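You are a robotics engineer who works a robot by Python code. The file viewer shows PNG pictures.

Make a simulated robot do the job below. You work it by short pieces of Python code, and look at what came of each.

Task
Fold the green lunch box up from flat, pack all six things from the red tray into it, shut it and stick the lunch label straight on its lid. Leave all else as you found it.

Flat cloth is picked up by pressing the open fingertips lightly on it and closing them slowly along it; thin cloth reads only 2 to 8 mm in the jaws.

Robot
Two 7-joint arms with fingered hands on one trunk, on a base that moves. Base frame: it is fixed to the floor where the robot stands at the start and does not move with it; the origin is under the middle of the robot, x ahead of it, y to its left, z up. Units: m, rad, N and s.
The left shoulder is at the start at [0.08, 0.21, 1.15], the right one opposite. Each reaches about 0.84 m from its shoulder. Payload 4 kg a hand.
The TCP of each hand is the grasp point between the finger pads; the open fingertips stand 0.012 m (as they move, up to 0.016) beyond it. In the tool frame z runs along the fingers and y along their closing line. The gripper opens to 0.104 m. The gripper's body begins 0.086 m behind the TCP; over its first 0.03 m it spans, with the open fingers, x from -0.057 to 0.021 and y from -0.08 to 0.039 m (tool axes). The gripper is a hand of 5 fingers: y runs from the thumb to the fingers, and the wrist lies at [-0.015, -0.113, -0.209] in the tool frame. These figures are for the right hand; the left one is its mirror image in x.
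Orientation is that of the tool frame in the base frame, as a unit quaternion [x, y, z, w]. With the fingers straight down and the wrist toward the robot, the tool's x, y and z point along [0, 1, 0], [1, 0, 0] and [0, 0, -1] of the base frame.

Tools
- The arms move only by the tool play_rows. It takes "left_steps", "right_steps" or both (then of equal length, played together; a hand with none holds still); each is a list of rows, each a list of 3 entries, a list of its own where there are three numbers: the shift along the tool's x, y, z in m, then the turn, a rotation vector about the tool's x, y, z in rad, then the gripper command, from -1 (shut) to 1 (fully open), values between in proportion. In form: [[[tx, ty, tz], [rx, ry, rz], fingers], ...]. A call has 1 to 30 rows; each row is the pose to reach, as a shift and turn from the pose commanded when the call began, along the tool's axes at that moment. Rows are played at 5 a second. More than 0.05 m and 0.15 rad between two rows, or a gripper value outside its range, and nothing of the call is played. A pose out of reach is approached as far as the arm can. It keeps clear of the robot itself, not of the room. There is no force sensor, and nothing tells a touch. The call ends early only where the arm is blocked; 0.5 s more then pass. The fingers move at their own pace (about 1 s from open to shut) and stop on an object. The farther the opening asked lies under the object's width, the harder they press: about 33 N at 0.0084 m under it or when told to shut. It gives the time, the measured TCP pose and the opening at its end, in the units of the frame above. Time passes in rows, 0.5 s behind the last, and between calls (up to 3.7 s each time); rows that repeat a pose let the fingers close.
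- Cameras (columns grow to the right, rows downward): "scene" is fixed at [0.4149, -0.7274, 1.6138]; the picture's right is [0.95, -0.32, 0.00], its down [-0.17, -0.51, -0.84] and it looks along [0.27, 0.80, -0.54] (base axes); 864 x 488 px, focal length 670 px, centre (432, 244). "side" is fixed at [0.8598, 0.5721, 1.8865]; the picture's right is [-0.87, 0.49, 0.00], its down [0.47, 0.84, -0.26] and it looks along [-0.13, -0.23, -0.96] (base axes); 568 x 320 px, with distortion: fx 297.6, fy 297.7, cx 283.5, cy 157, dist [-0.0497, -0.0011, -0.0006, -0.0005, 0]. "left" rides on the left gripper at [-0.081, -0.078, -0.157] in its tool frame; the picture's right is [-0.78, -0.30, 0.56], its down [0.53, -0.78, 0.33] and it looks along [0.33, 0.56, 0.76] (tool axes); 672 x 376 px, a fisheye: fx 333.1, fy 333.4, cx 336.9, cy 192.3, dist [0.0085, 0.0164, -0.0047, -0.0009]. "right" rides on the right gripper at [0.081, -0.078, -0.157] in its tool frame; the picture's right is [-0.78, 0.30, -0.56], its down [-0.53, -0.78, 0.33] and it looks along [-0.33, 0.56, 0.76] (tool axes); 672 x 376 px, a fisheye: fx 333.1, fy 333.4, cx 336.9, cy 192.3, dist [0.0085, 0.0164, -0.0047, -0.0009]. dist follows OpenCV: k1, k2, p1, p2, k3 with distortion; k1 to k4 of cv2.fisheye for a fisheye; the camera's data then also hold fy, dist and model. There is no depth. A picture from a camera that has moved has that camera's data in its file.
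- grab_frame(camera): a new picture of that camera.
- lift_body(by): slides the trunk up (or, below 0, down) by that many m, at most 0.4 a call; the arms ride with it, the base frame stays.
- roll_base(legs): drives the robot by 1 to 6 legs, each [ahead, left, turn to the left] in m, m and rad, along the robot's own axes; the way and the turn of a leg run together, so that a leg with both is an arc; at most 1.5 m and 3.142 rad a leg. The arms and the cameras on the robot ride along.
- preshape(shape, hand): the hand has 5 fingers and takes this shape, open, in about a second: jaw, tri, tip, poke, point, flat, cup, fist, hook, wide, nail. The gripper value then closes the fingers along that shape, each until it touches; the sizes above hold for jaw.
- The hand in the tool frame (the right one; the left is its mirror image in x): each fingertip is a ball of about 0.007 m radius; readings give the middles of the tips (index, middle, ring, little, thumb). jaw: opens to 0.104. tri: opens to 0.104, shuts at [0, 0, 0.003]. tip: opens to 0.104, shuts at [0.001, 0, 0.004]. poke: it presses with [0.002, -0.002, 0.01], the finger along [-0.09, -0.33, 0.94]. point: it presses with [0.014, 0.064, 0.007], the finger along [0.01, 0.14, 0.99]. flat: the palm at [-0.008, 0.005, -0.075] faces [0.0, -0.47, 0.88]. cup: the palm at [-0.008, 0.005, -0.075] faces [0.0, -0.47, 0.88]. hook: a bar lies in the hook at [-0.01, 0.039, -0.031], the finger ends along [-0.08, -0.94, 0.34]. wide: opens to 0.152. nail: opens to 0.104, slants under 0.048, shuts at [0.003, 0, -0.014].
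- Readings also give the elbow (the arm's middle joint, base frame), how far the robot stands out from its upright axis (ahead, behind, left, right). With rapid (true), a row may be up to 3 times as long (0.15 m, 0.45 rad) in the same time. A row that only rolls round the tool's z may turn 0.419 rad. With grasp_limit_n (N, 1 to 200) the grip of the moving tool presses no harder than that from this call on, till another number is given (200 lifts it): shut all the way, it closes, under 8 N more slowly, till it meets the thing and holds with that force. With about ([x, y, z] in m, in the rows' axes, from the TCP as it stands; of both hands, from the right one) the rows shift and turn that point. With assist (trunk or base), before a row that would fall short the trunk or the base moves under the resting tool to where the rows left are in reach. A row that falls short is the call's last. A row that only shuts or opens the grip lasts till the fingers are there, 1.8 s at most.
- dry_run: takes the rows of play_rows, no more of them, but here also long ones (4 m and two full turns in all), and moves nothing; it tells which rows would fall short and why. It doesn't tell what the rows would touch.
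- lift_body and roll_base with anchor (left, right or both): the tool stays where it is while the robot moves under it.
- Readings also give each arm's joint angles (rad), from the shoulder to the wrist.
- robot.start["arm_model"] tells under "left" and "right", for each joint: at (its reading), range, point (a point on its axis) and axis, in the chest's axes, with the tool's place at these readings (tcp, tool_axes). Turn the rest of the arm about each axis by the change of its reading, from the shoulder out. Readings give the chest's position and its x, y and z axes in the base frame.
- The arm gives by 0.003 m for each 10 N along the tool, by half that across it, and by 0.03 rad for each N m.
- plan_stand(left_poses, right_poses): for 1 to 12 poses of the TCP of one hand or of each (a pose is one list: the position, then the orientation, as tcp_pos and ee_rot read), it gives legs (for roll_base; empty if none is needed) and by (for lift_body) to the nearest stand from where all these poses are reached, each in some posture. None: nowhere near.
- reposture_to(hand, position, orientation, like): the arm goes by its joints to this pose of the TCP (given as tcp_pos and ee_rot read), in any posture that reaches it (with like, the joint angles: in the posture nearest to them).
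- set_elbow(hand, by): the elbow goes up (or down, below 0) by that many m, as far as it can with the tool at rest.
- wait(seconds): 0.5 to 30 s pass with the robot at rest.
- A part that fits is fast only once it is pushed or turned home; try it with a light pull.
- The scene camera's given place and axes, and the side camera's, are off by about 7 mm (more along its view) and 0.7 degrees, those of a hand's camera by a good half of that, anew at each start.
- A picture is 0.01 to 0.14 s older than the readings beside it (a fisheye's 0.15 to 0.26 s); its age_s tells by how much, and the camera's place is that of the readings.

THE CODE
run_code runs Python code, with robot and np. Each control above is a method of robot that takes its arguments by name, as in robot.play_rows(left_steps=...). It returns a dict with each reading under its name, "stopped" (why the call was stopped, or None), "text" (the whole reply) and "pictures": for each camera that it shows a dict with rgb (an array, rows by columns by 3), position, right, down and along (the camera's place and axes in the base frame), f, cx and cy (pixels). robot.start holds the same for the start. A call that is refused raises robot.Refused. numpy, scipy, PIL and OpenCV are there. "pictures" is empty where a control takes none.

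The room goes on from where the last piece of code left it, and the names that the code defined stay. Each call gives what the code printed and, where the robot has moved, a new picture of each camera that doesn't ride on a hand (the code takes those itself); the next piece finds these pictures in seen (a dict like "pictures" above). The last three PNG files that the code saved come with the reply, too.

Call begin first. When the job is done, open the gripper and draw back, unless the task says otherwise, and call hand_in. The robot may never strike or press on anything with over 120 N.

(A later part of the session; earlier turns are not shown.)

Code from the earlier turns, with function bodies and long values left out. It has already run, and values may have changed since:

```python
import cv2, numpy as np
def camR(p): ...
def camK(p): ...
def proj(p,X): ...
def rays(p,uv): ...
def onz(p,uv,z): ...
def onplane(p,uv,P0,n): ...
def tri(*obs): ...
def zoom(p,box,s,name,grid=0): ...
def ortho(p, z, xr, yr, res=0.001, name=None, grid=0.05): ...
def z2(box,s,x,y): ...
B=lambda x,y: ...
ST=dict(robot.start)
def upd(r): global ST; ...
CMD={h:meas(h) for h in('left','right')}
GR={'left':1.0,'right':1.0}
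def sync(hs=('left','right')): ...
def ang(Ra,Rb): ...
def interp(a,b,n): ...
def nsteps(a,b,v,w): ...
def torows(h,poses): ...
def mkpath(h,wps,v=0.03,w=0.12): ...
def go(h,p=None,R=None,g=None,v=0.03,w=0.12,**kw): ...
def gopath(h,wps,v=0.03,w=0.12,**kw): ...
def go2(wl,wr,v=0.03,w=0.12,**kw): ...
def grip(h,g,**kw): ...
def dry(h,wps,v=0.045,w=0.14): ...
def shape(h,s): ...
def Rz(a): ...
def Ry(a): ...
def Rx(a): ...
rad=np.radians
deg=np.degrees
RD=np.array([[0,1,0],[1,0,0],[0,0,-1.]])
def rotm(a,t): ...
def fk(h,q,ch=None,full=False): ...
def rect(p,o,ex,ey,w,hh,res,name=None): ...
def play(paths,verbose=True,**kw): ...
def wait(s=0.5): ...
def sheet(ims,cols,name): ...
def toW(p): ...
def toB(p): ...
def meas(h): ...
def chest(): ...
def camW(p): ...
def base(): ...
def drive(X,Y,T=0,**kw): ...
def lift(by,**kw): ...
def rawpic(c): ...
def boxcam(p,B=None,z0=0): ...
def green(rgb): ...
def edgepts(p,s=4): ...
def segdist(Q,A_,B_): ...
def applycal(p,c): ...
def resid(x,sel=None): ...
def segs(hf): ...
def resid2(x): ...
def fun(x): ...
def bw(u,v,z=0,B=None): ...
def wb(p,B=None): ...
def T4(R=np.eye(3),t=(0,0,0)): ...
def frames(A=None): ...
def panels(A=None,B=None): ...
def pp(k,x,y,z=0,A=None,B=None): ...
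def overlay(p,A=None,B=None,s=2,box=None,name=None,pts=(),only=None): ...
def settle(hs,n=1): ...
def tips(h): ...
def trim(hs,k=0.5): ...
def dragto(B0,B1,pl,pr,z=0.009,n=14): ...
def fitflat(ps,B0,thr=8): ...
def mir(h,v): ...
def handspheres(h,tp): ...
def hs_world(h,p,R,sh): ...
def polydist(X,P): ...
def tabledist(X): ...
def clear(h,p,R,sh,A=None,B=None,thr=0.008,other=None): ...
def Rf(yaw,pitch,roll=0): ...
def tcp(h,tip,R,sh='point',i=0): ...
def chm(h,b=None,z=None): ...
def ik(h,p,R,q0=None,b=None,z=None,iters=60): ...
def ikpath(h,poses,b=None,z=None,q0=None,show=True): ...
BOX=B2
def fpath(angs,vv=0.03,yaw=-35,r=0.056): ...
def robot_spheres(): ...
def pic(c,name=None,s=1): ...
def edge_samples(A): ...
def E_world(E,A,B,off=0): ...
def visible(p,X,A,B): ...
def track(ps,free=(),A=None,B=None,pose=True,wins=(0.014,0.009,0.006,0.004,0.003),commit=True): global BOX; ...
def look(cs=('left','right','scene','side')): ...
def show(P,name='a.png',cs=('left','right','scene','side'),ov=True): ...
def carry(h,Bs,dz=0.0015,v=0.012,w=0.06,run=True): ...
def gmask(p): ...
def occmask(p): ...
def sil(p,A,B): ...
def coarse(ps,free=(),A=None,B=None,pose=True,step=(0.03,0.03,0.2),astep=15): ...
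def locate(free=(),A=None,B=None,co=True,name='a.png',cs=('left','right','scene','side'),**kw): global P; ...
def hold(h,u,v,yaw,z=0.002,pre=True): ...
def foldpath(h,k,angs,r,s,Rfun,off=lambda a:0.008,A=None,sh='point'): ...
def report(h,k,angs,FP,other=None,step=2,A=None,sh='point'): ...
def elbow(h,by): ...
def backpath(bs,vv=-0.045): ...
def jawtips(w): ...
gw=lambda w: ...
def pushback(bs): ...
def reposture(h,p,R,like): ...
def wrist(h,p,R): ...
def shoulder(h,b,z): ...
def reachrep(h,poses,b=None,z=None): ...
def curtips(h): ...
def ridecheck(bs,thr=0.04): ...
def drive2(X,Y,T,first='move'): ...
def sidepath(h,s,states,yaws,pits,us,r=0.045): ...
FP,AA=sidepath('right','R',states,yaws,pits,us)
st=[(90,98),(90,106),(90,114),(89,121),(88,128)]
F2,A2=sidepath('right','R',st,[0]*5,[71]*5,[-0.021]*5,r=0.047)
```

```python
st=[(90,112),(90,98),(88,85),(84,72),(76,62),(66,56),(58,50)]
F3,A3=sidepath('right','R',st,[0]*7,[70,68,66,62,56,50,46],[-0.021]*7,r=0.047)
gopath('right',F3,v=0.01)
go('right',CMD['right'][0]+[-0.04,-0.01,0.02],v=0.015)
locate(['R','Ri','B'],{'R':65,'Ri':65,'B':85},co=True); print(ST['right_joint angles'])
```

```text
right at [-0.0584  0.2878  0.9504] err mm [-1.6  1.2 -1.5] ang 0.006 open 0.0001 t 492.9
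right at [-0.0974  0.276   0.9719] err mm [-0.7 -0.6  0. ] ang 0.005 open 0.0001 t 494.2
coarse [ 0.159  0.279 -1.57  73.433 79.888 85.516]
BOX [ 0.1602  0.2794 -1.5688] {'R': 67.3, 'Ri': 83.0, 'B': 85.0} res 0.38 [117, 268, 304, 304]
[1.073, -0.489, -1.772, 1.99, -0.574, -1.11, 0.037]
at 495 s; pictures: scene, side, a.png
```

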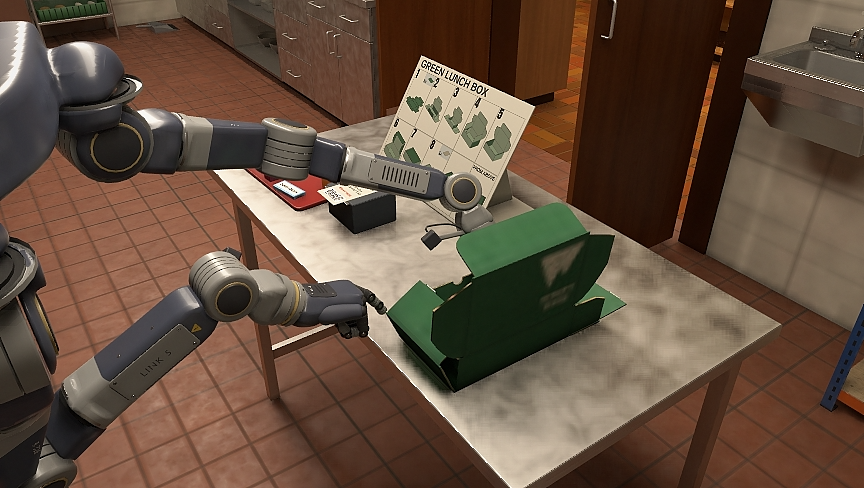

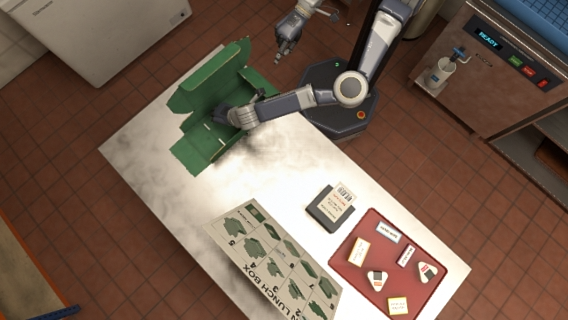

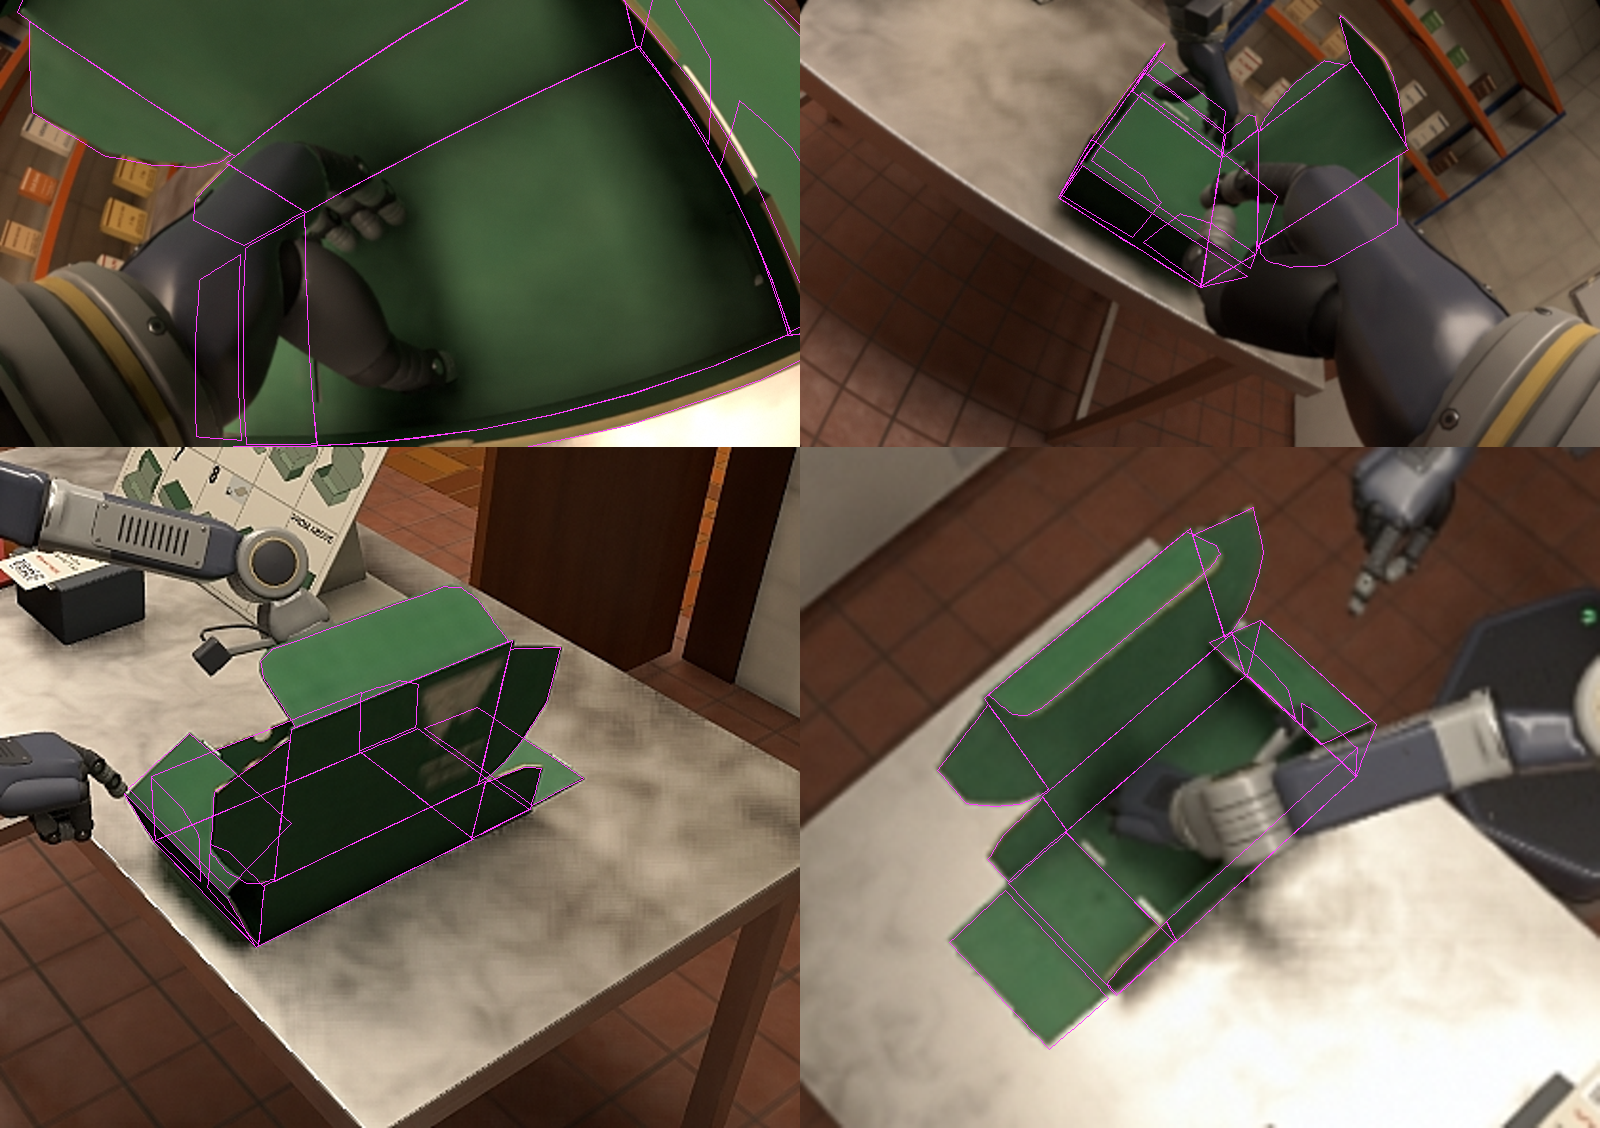

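```python
gopath('right',[(CMD['right'][0]+[-0.02,-0.12,0.0],),((-0.09,0.04,0.95),Rf(30,50))])
print(ST['right_joint angles']); elbow('right',0.15)
shape('right','jaw')
hd=deg(BOX[2])
def squeeze(h,s,rows,u0=-0.015):
    out=[];AA=[]; sg=1 if s=='R' else -1
    for rho,phi,ht,d,ot,of in rows:
        A={s:rho,s+'i':phi,'F'+s:90,'B'+s:90}
        T=pp(s,ht,sg*u0,-ot,A); Fp=pp(s+'i',d,sg*u0,-of,A); y=Fp-T; L=np.linalg.norm(y); y/=L
        xx=Rz(BOX[2])@np.array([-sg,0,0.]); R=np.c_[xx,y,np.cross(xx,y)]; w=max(L-0.014,0); tp=jawtips(w)
        mid=(tp[4]+(tp[0]+tp[1])/2)/2; out.append(((T+Fp)/2-R@np.array([0,mid[1],mid[2]]),R,gw(w))); AA.append(A)
    return out,AA
rows=[(67,83,0.052,0.058,0.022,0.035),(67,83,0.052,0.056,0.009,0.028),(78,83,0.052,0.054,0.009,0.022),(90,83,0.052,0.052,0.009,0.014),(90,90,0.052,0.050,0.009,0.009),(90,102,0.050,0.049,0.009,0.009),(90,114,0.048,0.048,0.009,0.009),(90,126,0.046,0.047,0.009,0.009),(90,138,0.044,0.045,0.009,0.009),(90,150,0.042,0.043,0.009,0.009),(90,160,0.040,0.041,0.009,0.009),(90,170,0.038,0.040,0.009,0.009),(90,180,0.037,0.039,0.009,0.009)]
SQ,AA=squeeze('right','R',rows)
HL=('left',*meas('left'),curtips('left'))
for (p,R,g),A in zip(SQ,AA):
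    w=(g+1)/2*0.104; print(A['R'],A['Ri'],wb(p).round(3),'tilt %.0f w %.3f'%(deg(np.arcsin(R[2,1])),w),clear('right',p,R,jawtips(w),A,other=HL,thr=0.006))
reachrep('right',SQ)
```

```text
right at [-0.0879  0.0405  0.9497] err mm [ 2.1  0.5 -0.3] ang 0.005 open 0.0001 t 497.3
[0.979, 0.592, -1.152, 1.74, 1.061, -1.232, -0.611]
right elbow [-0.4923 -0.1559  1.1618] [1.065, 1.218, -1.765, 1.74, 1.468, -0.63, -0.372]
right jaw [[0.006, 0.0595, 0.0033], [-0.0108, 0.0548, 0.0044], [-0.028, 0.0518, 0.0019], [-0.0426, 0.0476, -0.0151], [0.0006, -0.0568, 0.0019]] 0.0998
67 83 [-0.015 -0.143  0.089] tilt 64 w 0.092 
67 83 [-0.015 -0.137  0.088] tilt 66 w 0.076 R:tht 2
78 83 [-0.015 -0.12   0.087] tilt 53 w 0.071 R:tht 2
90 83 [-0.015 -0.102  0.081] tilt 37 w 0.065 FR:tht 4 | R:tht 2 | Ri:f1t 5
90 90 [-0.015 -0.102  0.075] tilt 29 w 0.059 FR:tht 4 | R:tht 2 | Ri:f1t 0
90 102 [-0.015 -0.101  0.069] tilt 23 w 0.056 FR:tht 4 | R:tht 2 | Ri:f1t 1
90 114 [-0.015 -0.101  0.063] tilt 17 w 0.051 FR:tht 4 | R:tht 2 | Ri:f1t 1
90 126 [-0.015 -0.102  0.058] tilt 10 w 0.046 FR:tht 4 | R:tht 2 | Ri:f1t 1
90 138 [-0.015 -0.105  0.053] tilt 6 w 0.039 FR:tht 4 | R:tht 2 | Ri:f1t 1
90 150 [-0.015 -0.108  0.048] tilt 1 w 0.031 FR:tht 4 | R:tht 2 | Ri:f1t 1
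90 160 [-0.015 -0.111  0.045] tilt -0 w 0.024 FR:tht 3 | R:tht 1 | Ri:f1t 1
90 170 [-0.015 -0.114  0.042] tilt -2 w 0.018 FR:tht 3 | R:tht 1 | Ri:f1t 1
90 180 [-0.015 -0.118  0.041] tilt -5 w 0.011 FR:tht 3 | R:tht 1 | Ri:f1t 1
right shoulder-wrist 0.43..0.49 wrist ahead 0.27..0.42 left 0.04..0.11 z 0.92..1.11
at 500 s; pictures: scene, side
```

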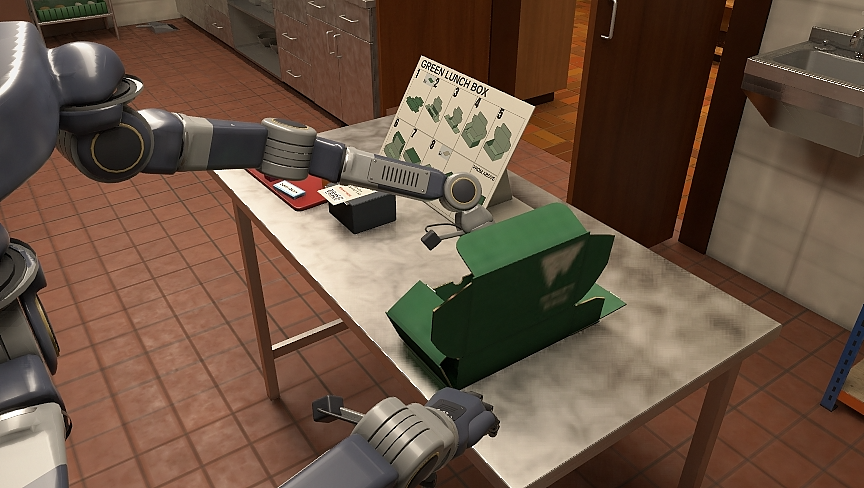

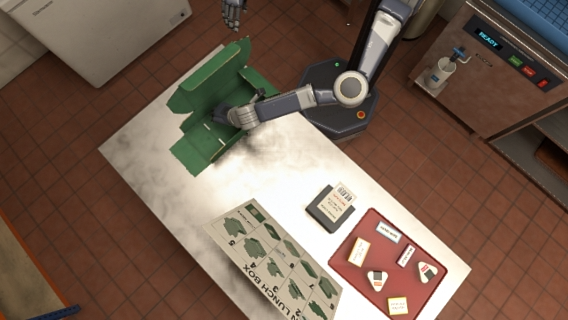

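```python
def jawpose(s,T,tilt,w):
    sg=1 if s=='R' else -1; y=Rz(BOX[2])@np.array([0,sg*np.cos(rad(tilt)),np.sin(rad(tilt))]); xx=Rz(BOX[2])@np.array([-sg,0,0.]); R=np.c_[xx,y,np.cross(xx,y)]
    tp=jawtips(w); return (T-R@np.array([0,tp[4][1],tp[4][2]]),R,gw(w))
def holdg(h,wps,v=0.012,w=0.08):
    # subdivide poses but change the grip only in whole steps
    out=[]; cur=(CMD[h][0],CMD[h][1],GR[h])
    for p,R,g in wps:
        nx=(p,R,g); seg=interp(cur,nx,nsteps(cur,nx,v,w)); n=len(seg); dg=abs(g-cur[2])*0.052; k=max(1,int(dg/0.0035))
        out+=[(a,b,cur[2]+(g-cur[2])*np.floor((i+1)/n*k+1e-9)/k) for i,(a,b,_) in enumerate(seg)]; cur=nx
    return play({h:out})
def thumbat(s,rho,ot,ht=0.052,u0=-0.015): return pp(s,ht,(1 if s=='R' else -1)*u0,-ot,{s:rho})
ap=[(jawpose('R',thumbat('R',67,0.06)+[0,0,0.04],45,0.09),67),(jawpose('R',thumbat('R',67,0.02)+[0,0,0.005],47,0.09),67),(jawpose('R',thumbat('R',78,0.009),43,0.09),78),(jawpose('R',thumbat('R',90,0.009),36,0.082),90)]
for (p,R,g),rho in ap: print(clear('right',p,R,jawtips((g+1)*0.052),{'R':rho},other=HL,thr=0.012))
via=(ap[0][0][0]+[-0.02,-0.10,0],ap[0][0][1],ap[0][0][2]); print(clear('right',via[0],via[1],jawtips(0.09),thr=0.03))
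dry('right',[via]+[a for a,_ in ap]+SQ[3:])
gopath('right',[via,ap[0][0]]); print(ST['right_joint angles']); elbow('right',0.06); trim('right')
holdg('right',[a for a,_ in ap[1:]]+SQ[3:5])
locate(['R','Ri'],{'R':90,'Ri':90},co=False); print(np.array([wb(t) for t in tips('right')]).round(3).tolist(),ST['right_joint angles'])
```

```text
R:tht 10 | Ri:f1t 2
R:tht 1 | Ri:f1t 9 | OTHER:f0m 7
FR:tht 3 | R:tht 1 | OTHER:f0p 3
lid:f1t 23 | DR:f1p -9
every row is in reach
right fingertips at the last pose, as now bent (base frame): [[0.718, 0.101, 0.884], [0.719, 0.083, 0.882], [0.72, 0.067, 0.886], [0.722, 0.051, 0.903], [0.608, 0.064, 0.895]]
right at [-0.0053  0.292   0.9591] err mm [-2.9 -2.   2.2] ang 0.013 open 0.0875 t 502.4
[1.332, -0.169, -2.162, 1.627, -1.077, -0.487, 0.942]
right elbow [-0.5275  0.2566  0.99  ] [1.044, -0.44, -1.614, 1.632, -0.934, -0.243, 0.508]
right at [0.0598 0.293  0.9296] err mm [ 1.2 -1.1  1.6] ang 0.008 open 0.0582 t 508.0
BOX [ 0.1573  0.2829 -1.6064] {'R': 99.7, 'Ri': 84.1} res 0.75 [21, 57, 62, 126]
[[-0.013, -0.063, 0.091], [0.003, -0.062, 0.091], [0.02, -0.063, 0.095], [0.034, -0.069, 0.103], [-0.006, -0.127, 0.055]] [1.635, -0.572, -2.105, 1.386, -0.6, -0.527, 0.115]
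at 508 s; pictures: scene, side, a.png
```

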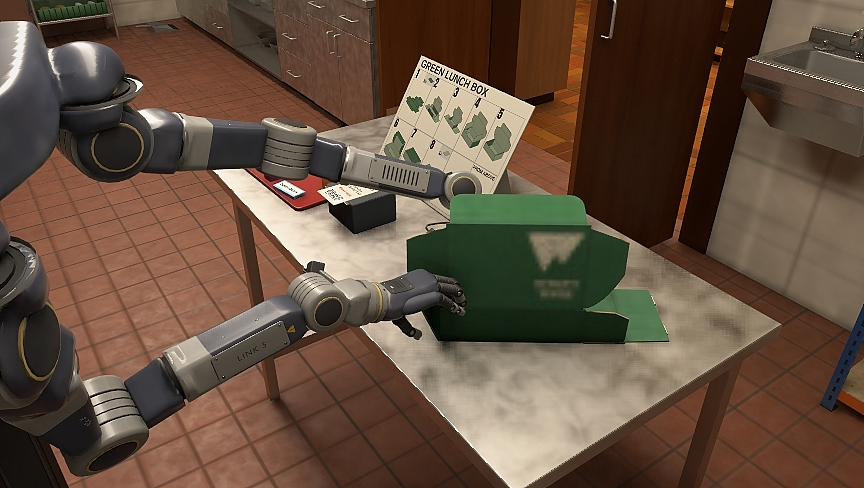

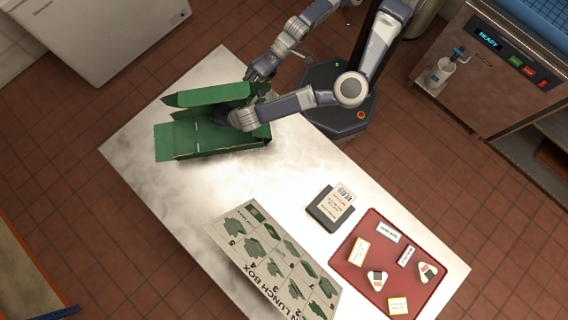

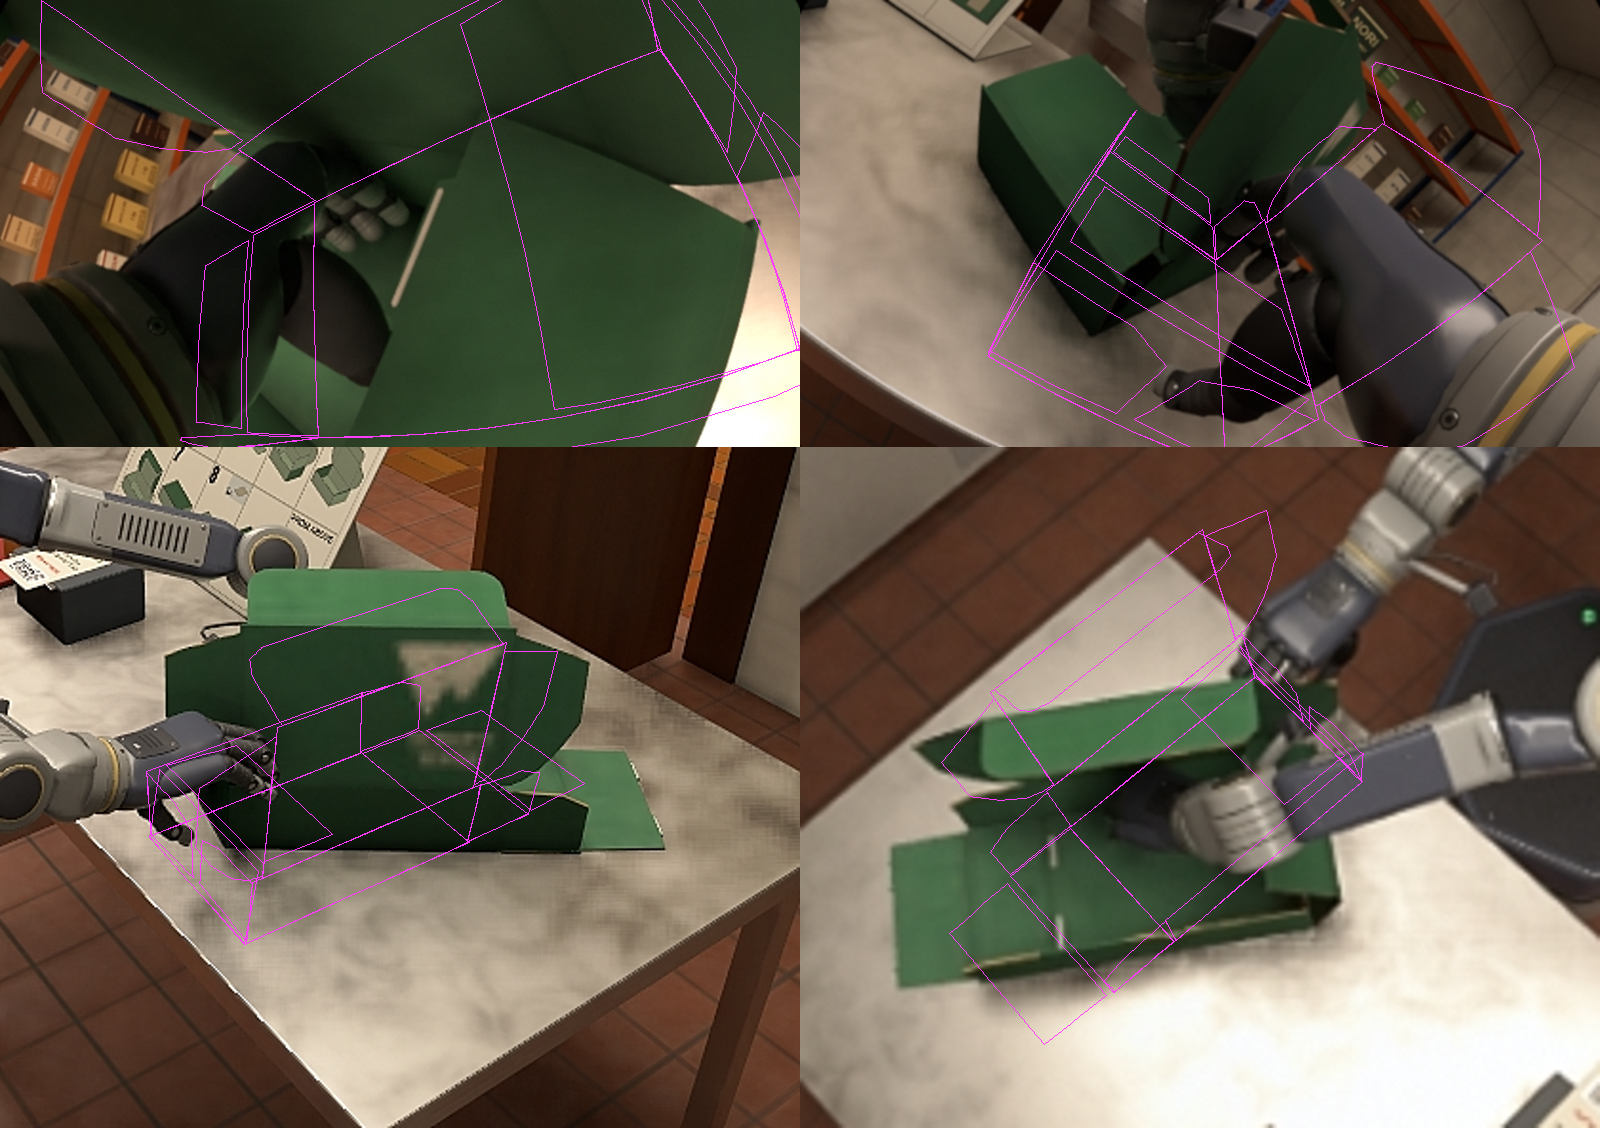

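```python
go('right',CMD['right'][0]+[-0.07,-0.04,0.01],v=0.015)
A0={'R':67,'Ri':83,'FR':84,'BR':85,'B':86,'F':87}
locate(['B','R','Ri'],A0,B=[0.24,0.29,rad(-125)],co=True)
print(np.array([wb(t) for t in tips('left')]).round(3).tolist(), meas('left')[0]-CMD['left'][0])
```

```text
right at [-0.0117  0.2545  0.9355] err mm [-0.3  0.3 -2.5] ang 0.011 open 0.0585 t 510.9
coarse [ 0.23   0.307 -2.179 79.072 78.284 93.366]
BOX [ 0.2328  0.3076 -2.186 ] {'B': 77.8, 'R': 66.1, 'Ri': 80.4} res 0.3 [66, 222, 199, 331]
[[0.069, 0.014, 0.009], [0.056, 0.025, 0.009], [0.044, 0.037, 0.012], [0.033, 0.047, 0.027], [0.002, -0.048, 0.009]] [0.0049 0.0024 0.0099]
at 511 s; pictures: scene, side, a.png
```

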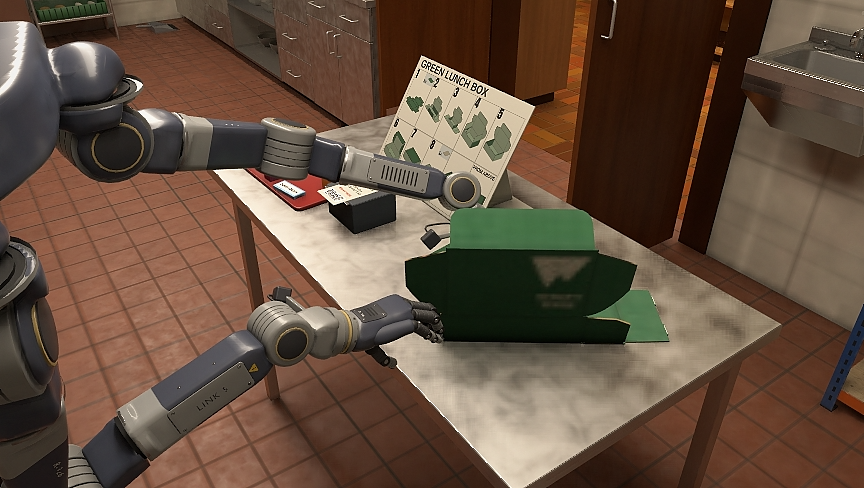

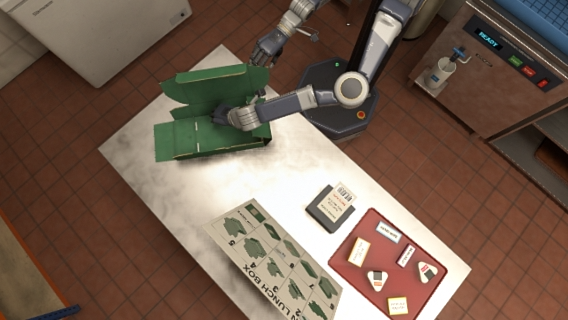

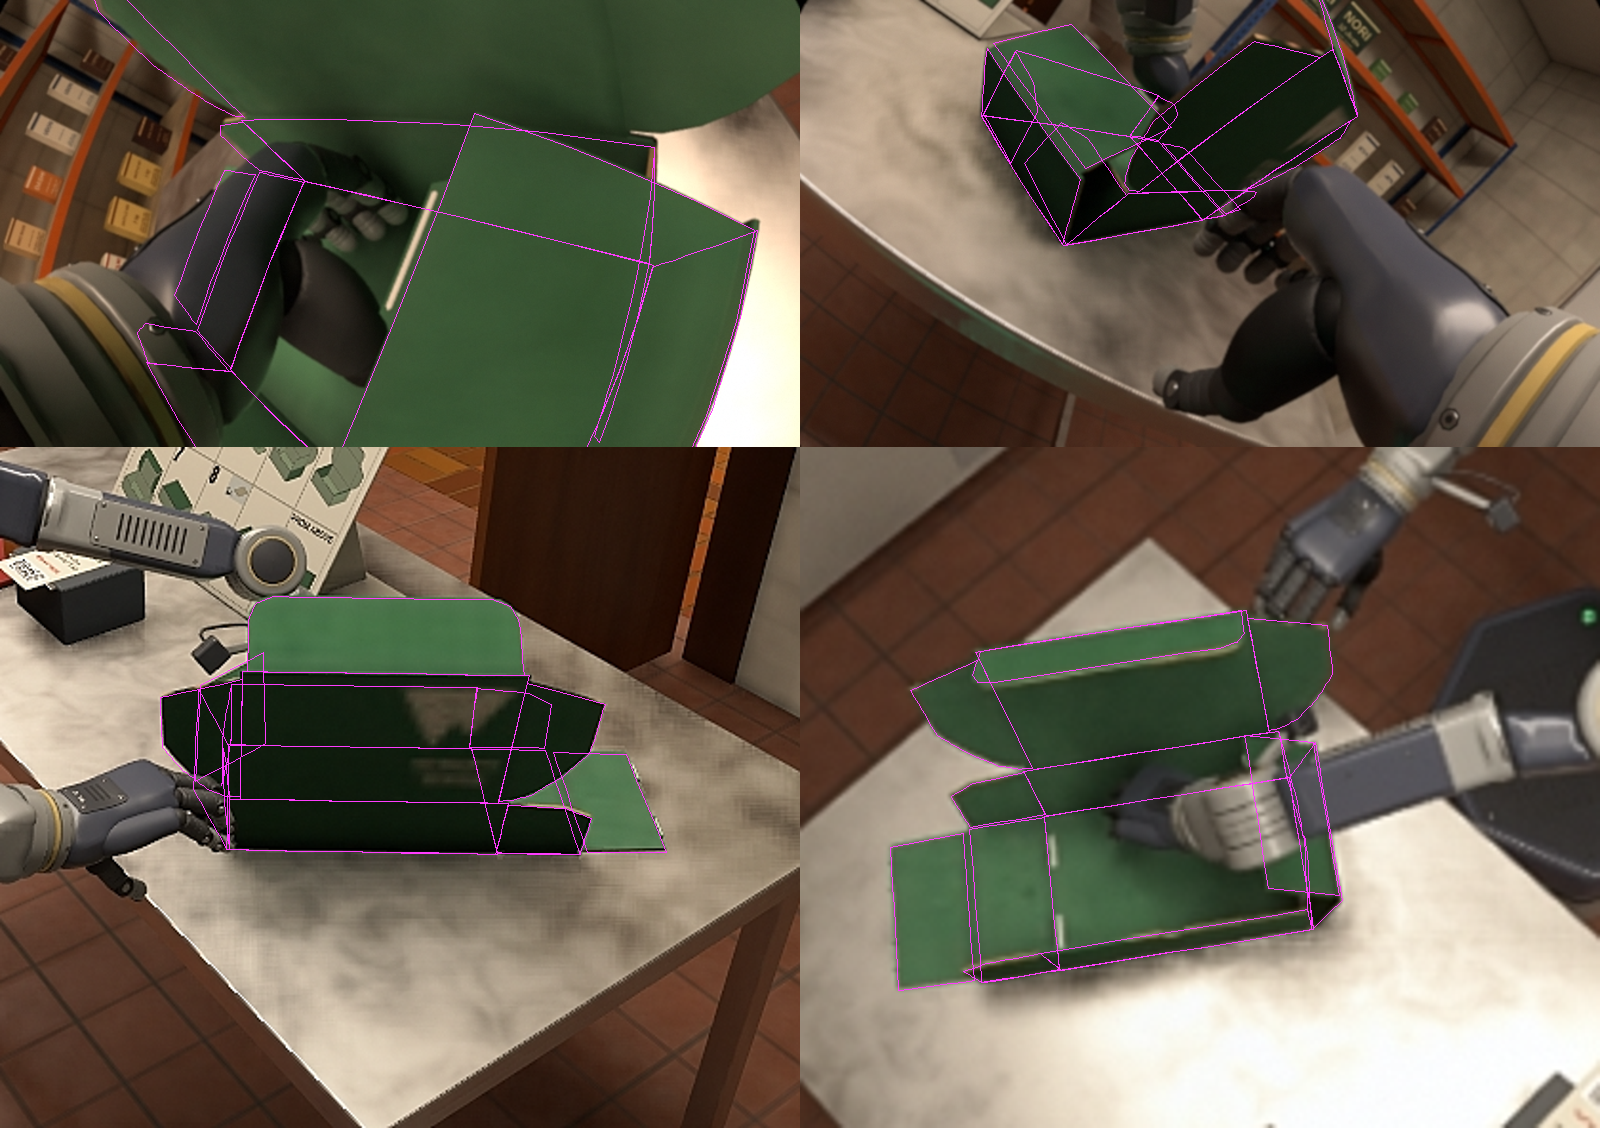

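```python
OBST={'card':((0.33,0.54,0.85),(0.54,0.99,1.12)),'disp':((0.08,0.69,0.85),(0.25,0.835,0.93))}
def pathclear(h,P,thr=0.008,A=None,ignore=(),tp=None,start_ok=True):
    o='left' if h=='right' else 'right'; O=(o,*CMD[o],curtips(o)); worst={}; first={}
    Pn=panels(A); Os,_=hs_world(*O)
    for i,(p,R,g) in enumerate([(CMD[h][0],CMD[h][1],GR[h])]+list(P)):
        t=tp if tp is not None else (jawtips((g+1)*0.052) if ST[h+'_shape']=='jaw' else curtips(h)); S,N=hs_world(h,p,R,t)
        ds={k:polydist(S[:,:3],Q) for k,Q in Pn.items()}; ds['table']=tabledist(S[:,:3]); ds['OTHER']=(np.linalg.norm(S[:,None,:3]-Os[:,:3],axis=2)-Os[:,3]).min(1)-0.01
        for k,(lo,hi) in OBST.items(): d=np.maximum(np.array(lo)-S[:,:3],S[:,:3]-np.array(hi)); ds[k]=np.linalg.norm(np.maximum(d,0),axis=1)+np.minimum(d.max(1),0)
        for k,d in ds.items():
            if k in ignore: continue
            d=d-S[:,3]; m=d.min()
            if i==0: first[k]=m; continue
            if m<min(thr,first[k]-0.001 if start_ok else 9) and (k not in worst or m<worst[k][0]): worst[k]=(round(float(m),3),str(N[d.argmin()]),i)
    return worst
def sgo(h,wps,v=0.03,w=0.12,thr=0.008,ignore=(),A=None,**kw):
    bad=pathclear(h,mkpath(h,wps,0.012,0.08),thr,A,ignore)
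    if bad: raise RuntimeError('not clear: %s'%bad)
    return gopath(h,wps,v,w,**kw)
sgo('right',[((-0.08,0.16,0.95),),((-0.09,0.05,0.97),Rf(30,50))])
p0,R0_=CMD['left']; d=Rz(BOX[2])
Rg=Rz(BOX[2])@RD
sgo('left',[(p0+[0,0,0.02],),(p0+d@[-0.018,0.02,0.03],),(p0+d@[-0.025,0.04,0.11],),(bw(-0.082,0.05,0.13),Rz(rad(10))@Rg,-0.3)],v=0.02,thr=0.004)
locate(['B','R','Ri','F'],co=False); print(ST['left_joint angles'])
```

```text
right at [-0.0897  0.0529  0.9699] err mm [ 0.3  2.9 -0.1] ang 0.008 open 0.0585 t 514.7
!!! STOPPED: None ['left hand out of reach, approached as far as the arm can: row 10 (row 10: joint 4 at its end (1 is at the shoulder); short by 0.013 m and 0.07 rad)']
Traceback (most recent call last):
  File "code70", line 23, in <module>
    sgo('left',[(p0+[0,0,0.02],),(p0+d@[-0.018,0.02,0.03],),(p0+d@[-0.025,0.04,0.11],),(bw(-0.082,0.05,0.13),Rz(rad(10))@Rg,-0.3)],v=0.02,thr=0.004)
    ~~~^^^^^^^^^^^^^^^^^^^^^^^^^^^^^^^^^^^^^^^^^^^^^^^^^^^^^^^^^^^^^^^^^^^^^^^^^^^^^^^^^^^^^^^^^^^^^^^^^^^^^^^^^^^^^^^^^^^^^^^^^^^^^^^^^^^^^^^^^^^^^
  File "code70", line 19, in sgo
    return gopath(h,wps,v,w,**kw)
  File "code5", line 42, in gopath
    def gopath(h,wps,v=0.03,w=0.12,**kw): return play({h:mkpath(h,wps,v,w)},**kw)
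                                                 ~~~~^^^^^^^^^^^^^^^^^^^^^^^^^^^^
  File "code9", line 11, in play
    print('!!! STOPPED:',r['stopped'],odd); sync(list(paths)); raise RuntimeError('move ended early')
                                                               ^^^^^^^^^^^^^^^^^^^^^^^^^^^^^^^^^^^^^^
RuntimeError: move ended early
at 517 s; pictures: scene, side
```

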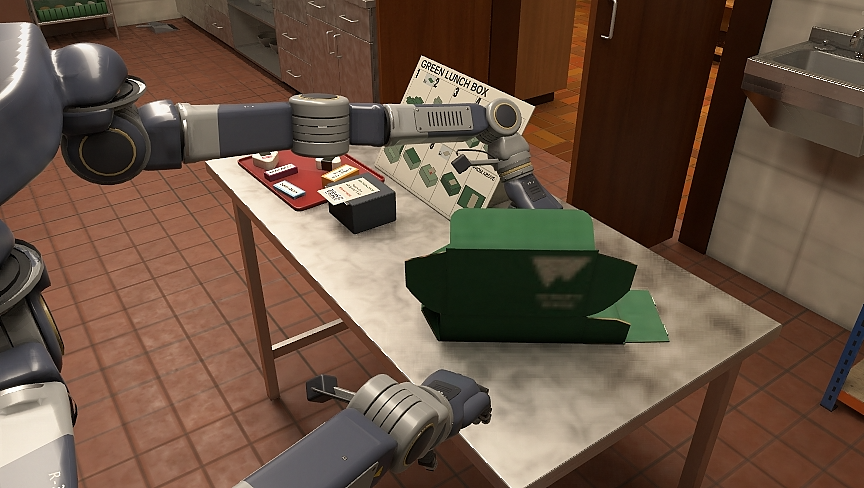

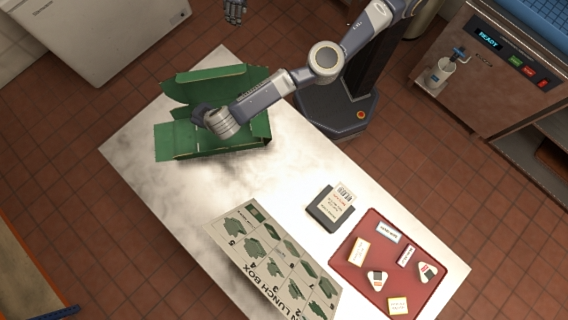

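```python
print(wb(meas('left')[0]))
sgo('left',[((0.17,0.40,1.0),Rz(rad(-80))@RD,-0.3)])
drive2(-0.34,0.33,rad(-25))
locate(['B','R','Ri','F'],co=False,name=None)
Rg=Rz(BOX[2])@RD
reachrep('left',[(bw(-0.081,0.04,0.052),Rg)])
sgo('left',[(bw(-0.081,0.04,0.12),Rg,-0.3)]); trim('left')
sgo('left',[(bw(-0.081,0.04,0.052),)],v=0.015,thr=0.005)
grip('left',-1); print(np.array([wb(t) for t in tips('left')]).round(3).tolist(),ST['left_joint angles'])
locate(['B','R','Ri','F'],co=False)
```

```text
[-0.0083  0.0292  0.1173]
left at [0.1678 0.3998 1.0005] err mm [-2.2 -0.2  0.5] ang 0.008 open 0.0363 t 519.5
ride: [('left', [-0.48, 0.35, -0.43], 'Ri:f0t 21'), ('left', [-0.46, 0.35, -0.43], 'Ri:f0t 26'), ('left', [-0.44, 0.35, -0.43], 'Ri:tht 23'), ('left', [-0.42, 0.34, -0.43], 'Ri:tht 31')]
Traceback (most recent call last):
  File "code71", line 4, in <module>
    drive2(-0.34,0.33,rad(-25))
    ~~~~~~^^^^^^^^^^^^^^^^^^^^^
  File "code57", line 14, in drive2
    assert ridecheck([mid,[X,Y,T]])
           ~~~~~~~~~^^^^^^^^^^^^^^^
AssertionError
at 520 s; pictures: scene, side
```

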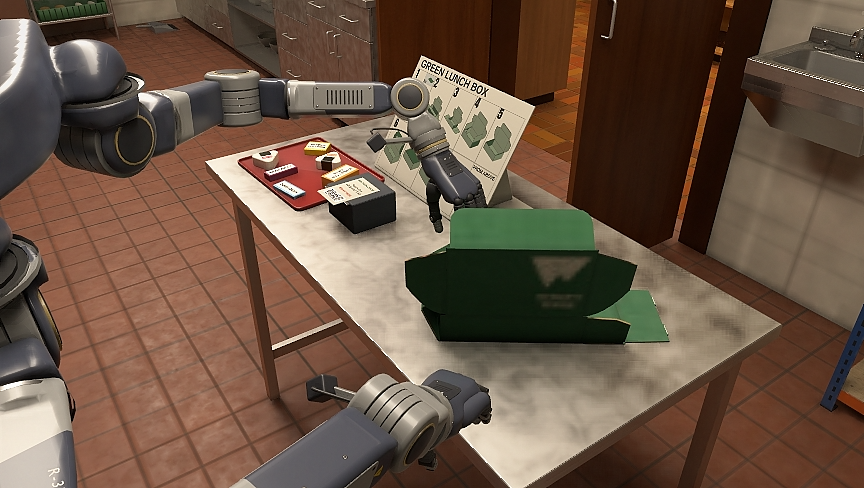

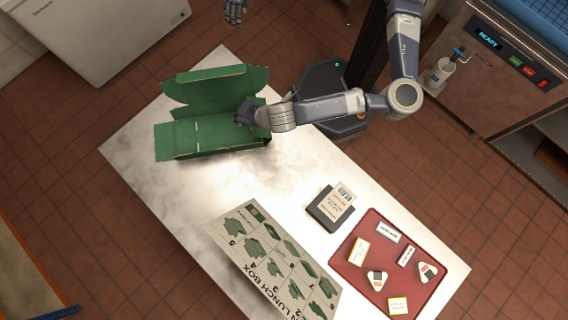

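```python
sgo('left',[((0.17,0.40,1.03),)])
drive2(-0.34,0.33,rad(-25))
locate(['B','R','Ri','F'],co=False,name=None)
Rg=Rz(BOX[2])@RD
reachrep('left',[(bw(-0.081,0.04,0.052),Rg)])
sgo('left',[(bw(-0.081,0.04,0.12),Rg,-0.3)]); trim('left')
sgo('left',[(bw(-0.081,0.04,0.052),)],v=0.015,thr=0.005)
grip('left',-1); print(np.array([wb(t) for t in tips('left')]).round(3).tolist(),ST['left_joint angles'])
locate(['B','R','Ri','F'],co=False)
```

```text
left at [0.169  0.3992 1.0295] err mm [-1.  -0.8 -0.5] ang 0.008 open 0.0363 t 520.9
ride: clear
base [-0.3386  0.3278 -0.4395] None
BOX [ 0.2321  0.307  -2.1887] {'B': 78.2, 'R': 66.4, 'Ri': 84.6, 'F': 88.2} res 0.28 [258, 131, 202, 271]
left shoulder-wrist 0.59..0.59 wrist ahead 0.61..0.61 left 0.41..0.41 z 1.11..1.11
left at [0.3122 0.3499 0.9741] err mm [0.6 0.  1.6] ang 0.001 open 0.0363 t 525.8
left at [0.3114 0.3487 0.9055] err mm [-0.3 -1.1  1. ] ang 0.004 open 0.0363 t 529.1
left at [0.3111 0.349  0.9057] err mm [-0.5 -0.8  1.2] ang 0.004 open 0.0 t 531.0
[[-0.076, 0.034, 0.05], [-0.076, 0.048, 0.05], [-0.076, 0.069, 0.053], [-0.078, 0.084, 0.065], [-0.087, 0.039, 0.051]] [0.613, 1.272, -1.431, 0.52, 1.916, -1.567, -1.901]
BOX [ 0.2326  0.3017 -2.1219] {'B': 78.2, 'R': 66.5, 'Ri': 83.1, 'F': 88.6} res 0.38 [202, 149, 201, 263]
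at 532 s; pictures: scene, side, a.png
```

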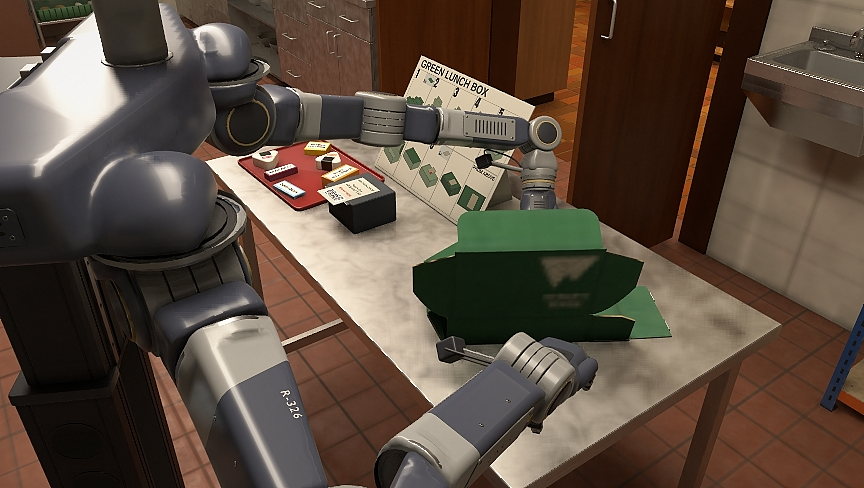

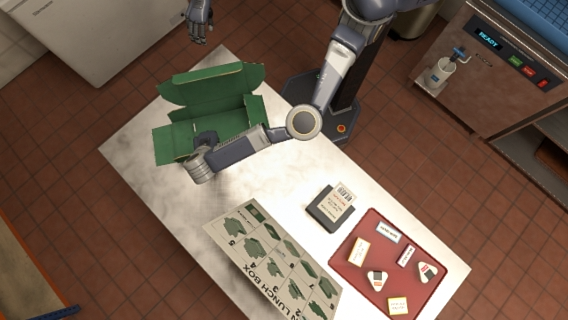

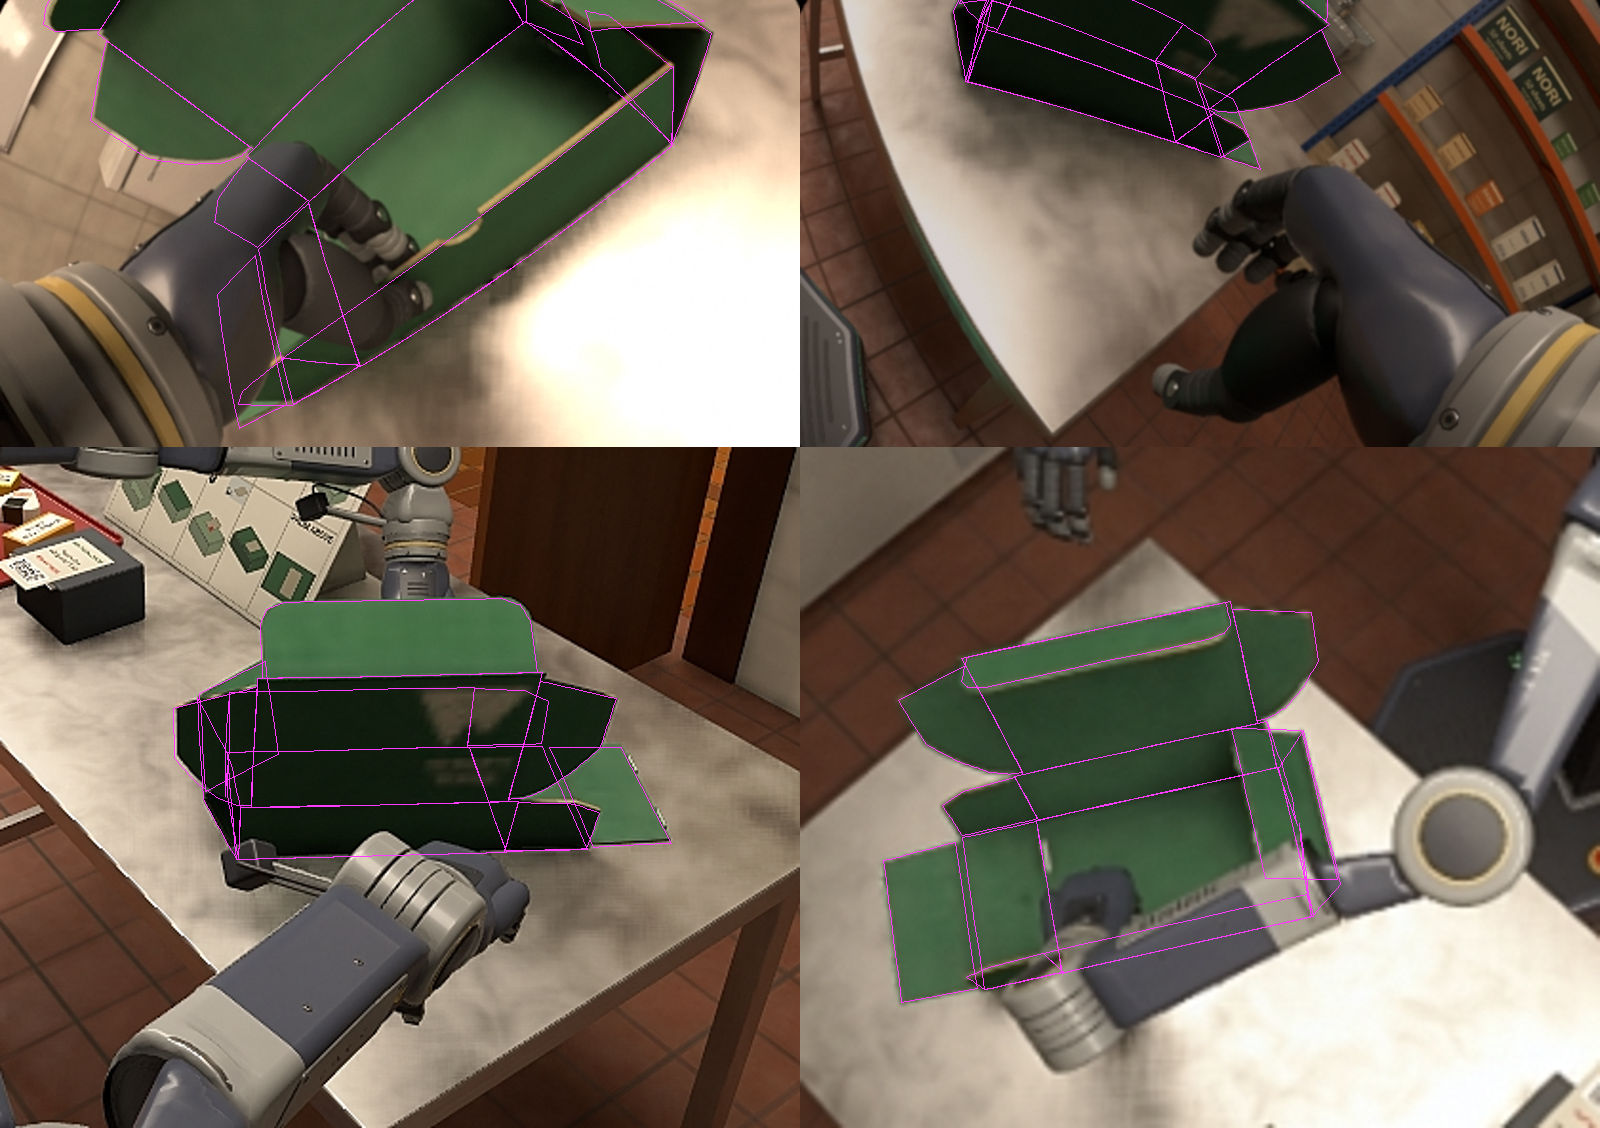

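```python
sgo('right',[((0.02,-0.09,0.97),)])
for tgt in [(0.20,0.30,rad(-100)),(0.15,0.30,rad(-80))]:
    carry('left',[tgt],dz=0.001)
    locate(['F'],B=list(tgt),name=None)
locate(['B','R','Ri','F'],co=False)
```

```text
right at [ 0.0221 -0.0888  0.9682] err mm [ 2.1  1.2 -1.8] ang 0.0 open 0.0585 t 532.9
left at [0.2555 0.374  0.9046] err mm [-0.3  0.2 -0.9] ang 0.006 open 0.0 t 535.0
coarse [ 0.204  0.303 -1.72  93.447]
BOX [ 0.2032  0.3008 -1.7175] {'F': 90.1} res 0.29 [196, 112, 323, 353]
left at [0.1765 0.3846 0.9056] err mm [-0.3 -1.4 -0.9] ang 0.006 open 0.0 t 537.0
coarse [ 0.151  0.3   -1.379 96.918]
BOX [ 0.151   0.2979 -1.3845] {'F': 89.7} res 0.28 [200, 116, 334, 403]
BOX [ 0.1509  0.2977 -1.3837] {'B': 78.3, 'R': 66.7, 'Ri': 82.8, 'F': 89.5} res 0.28 [202, 114, 334, 406]
at 538 s; pictures: scene, side, a.png
```

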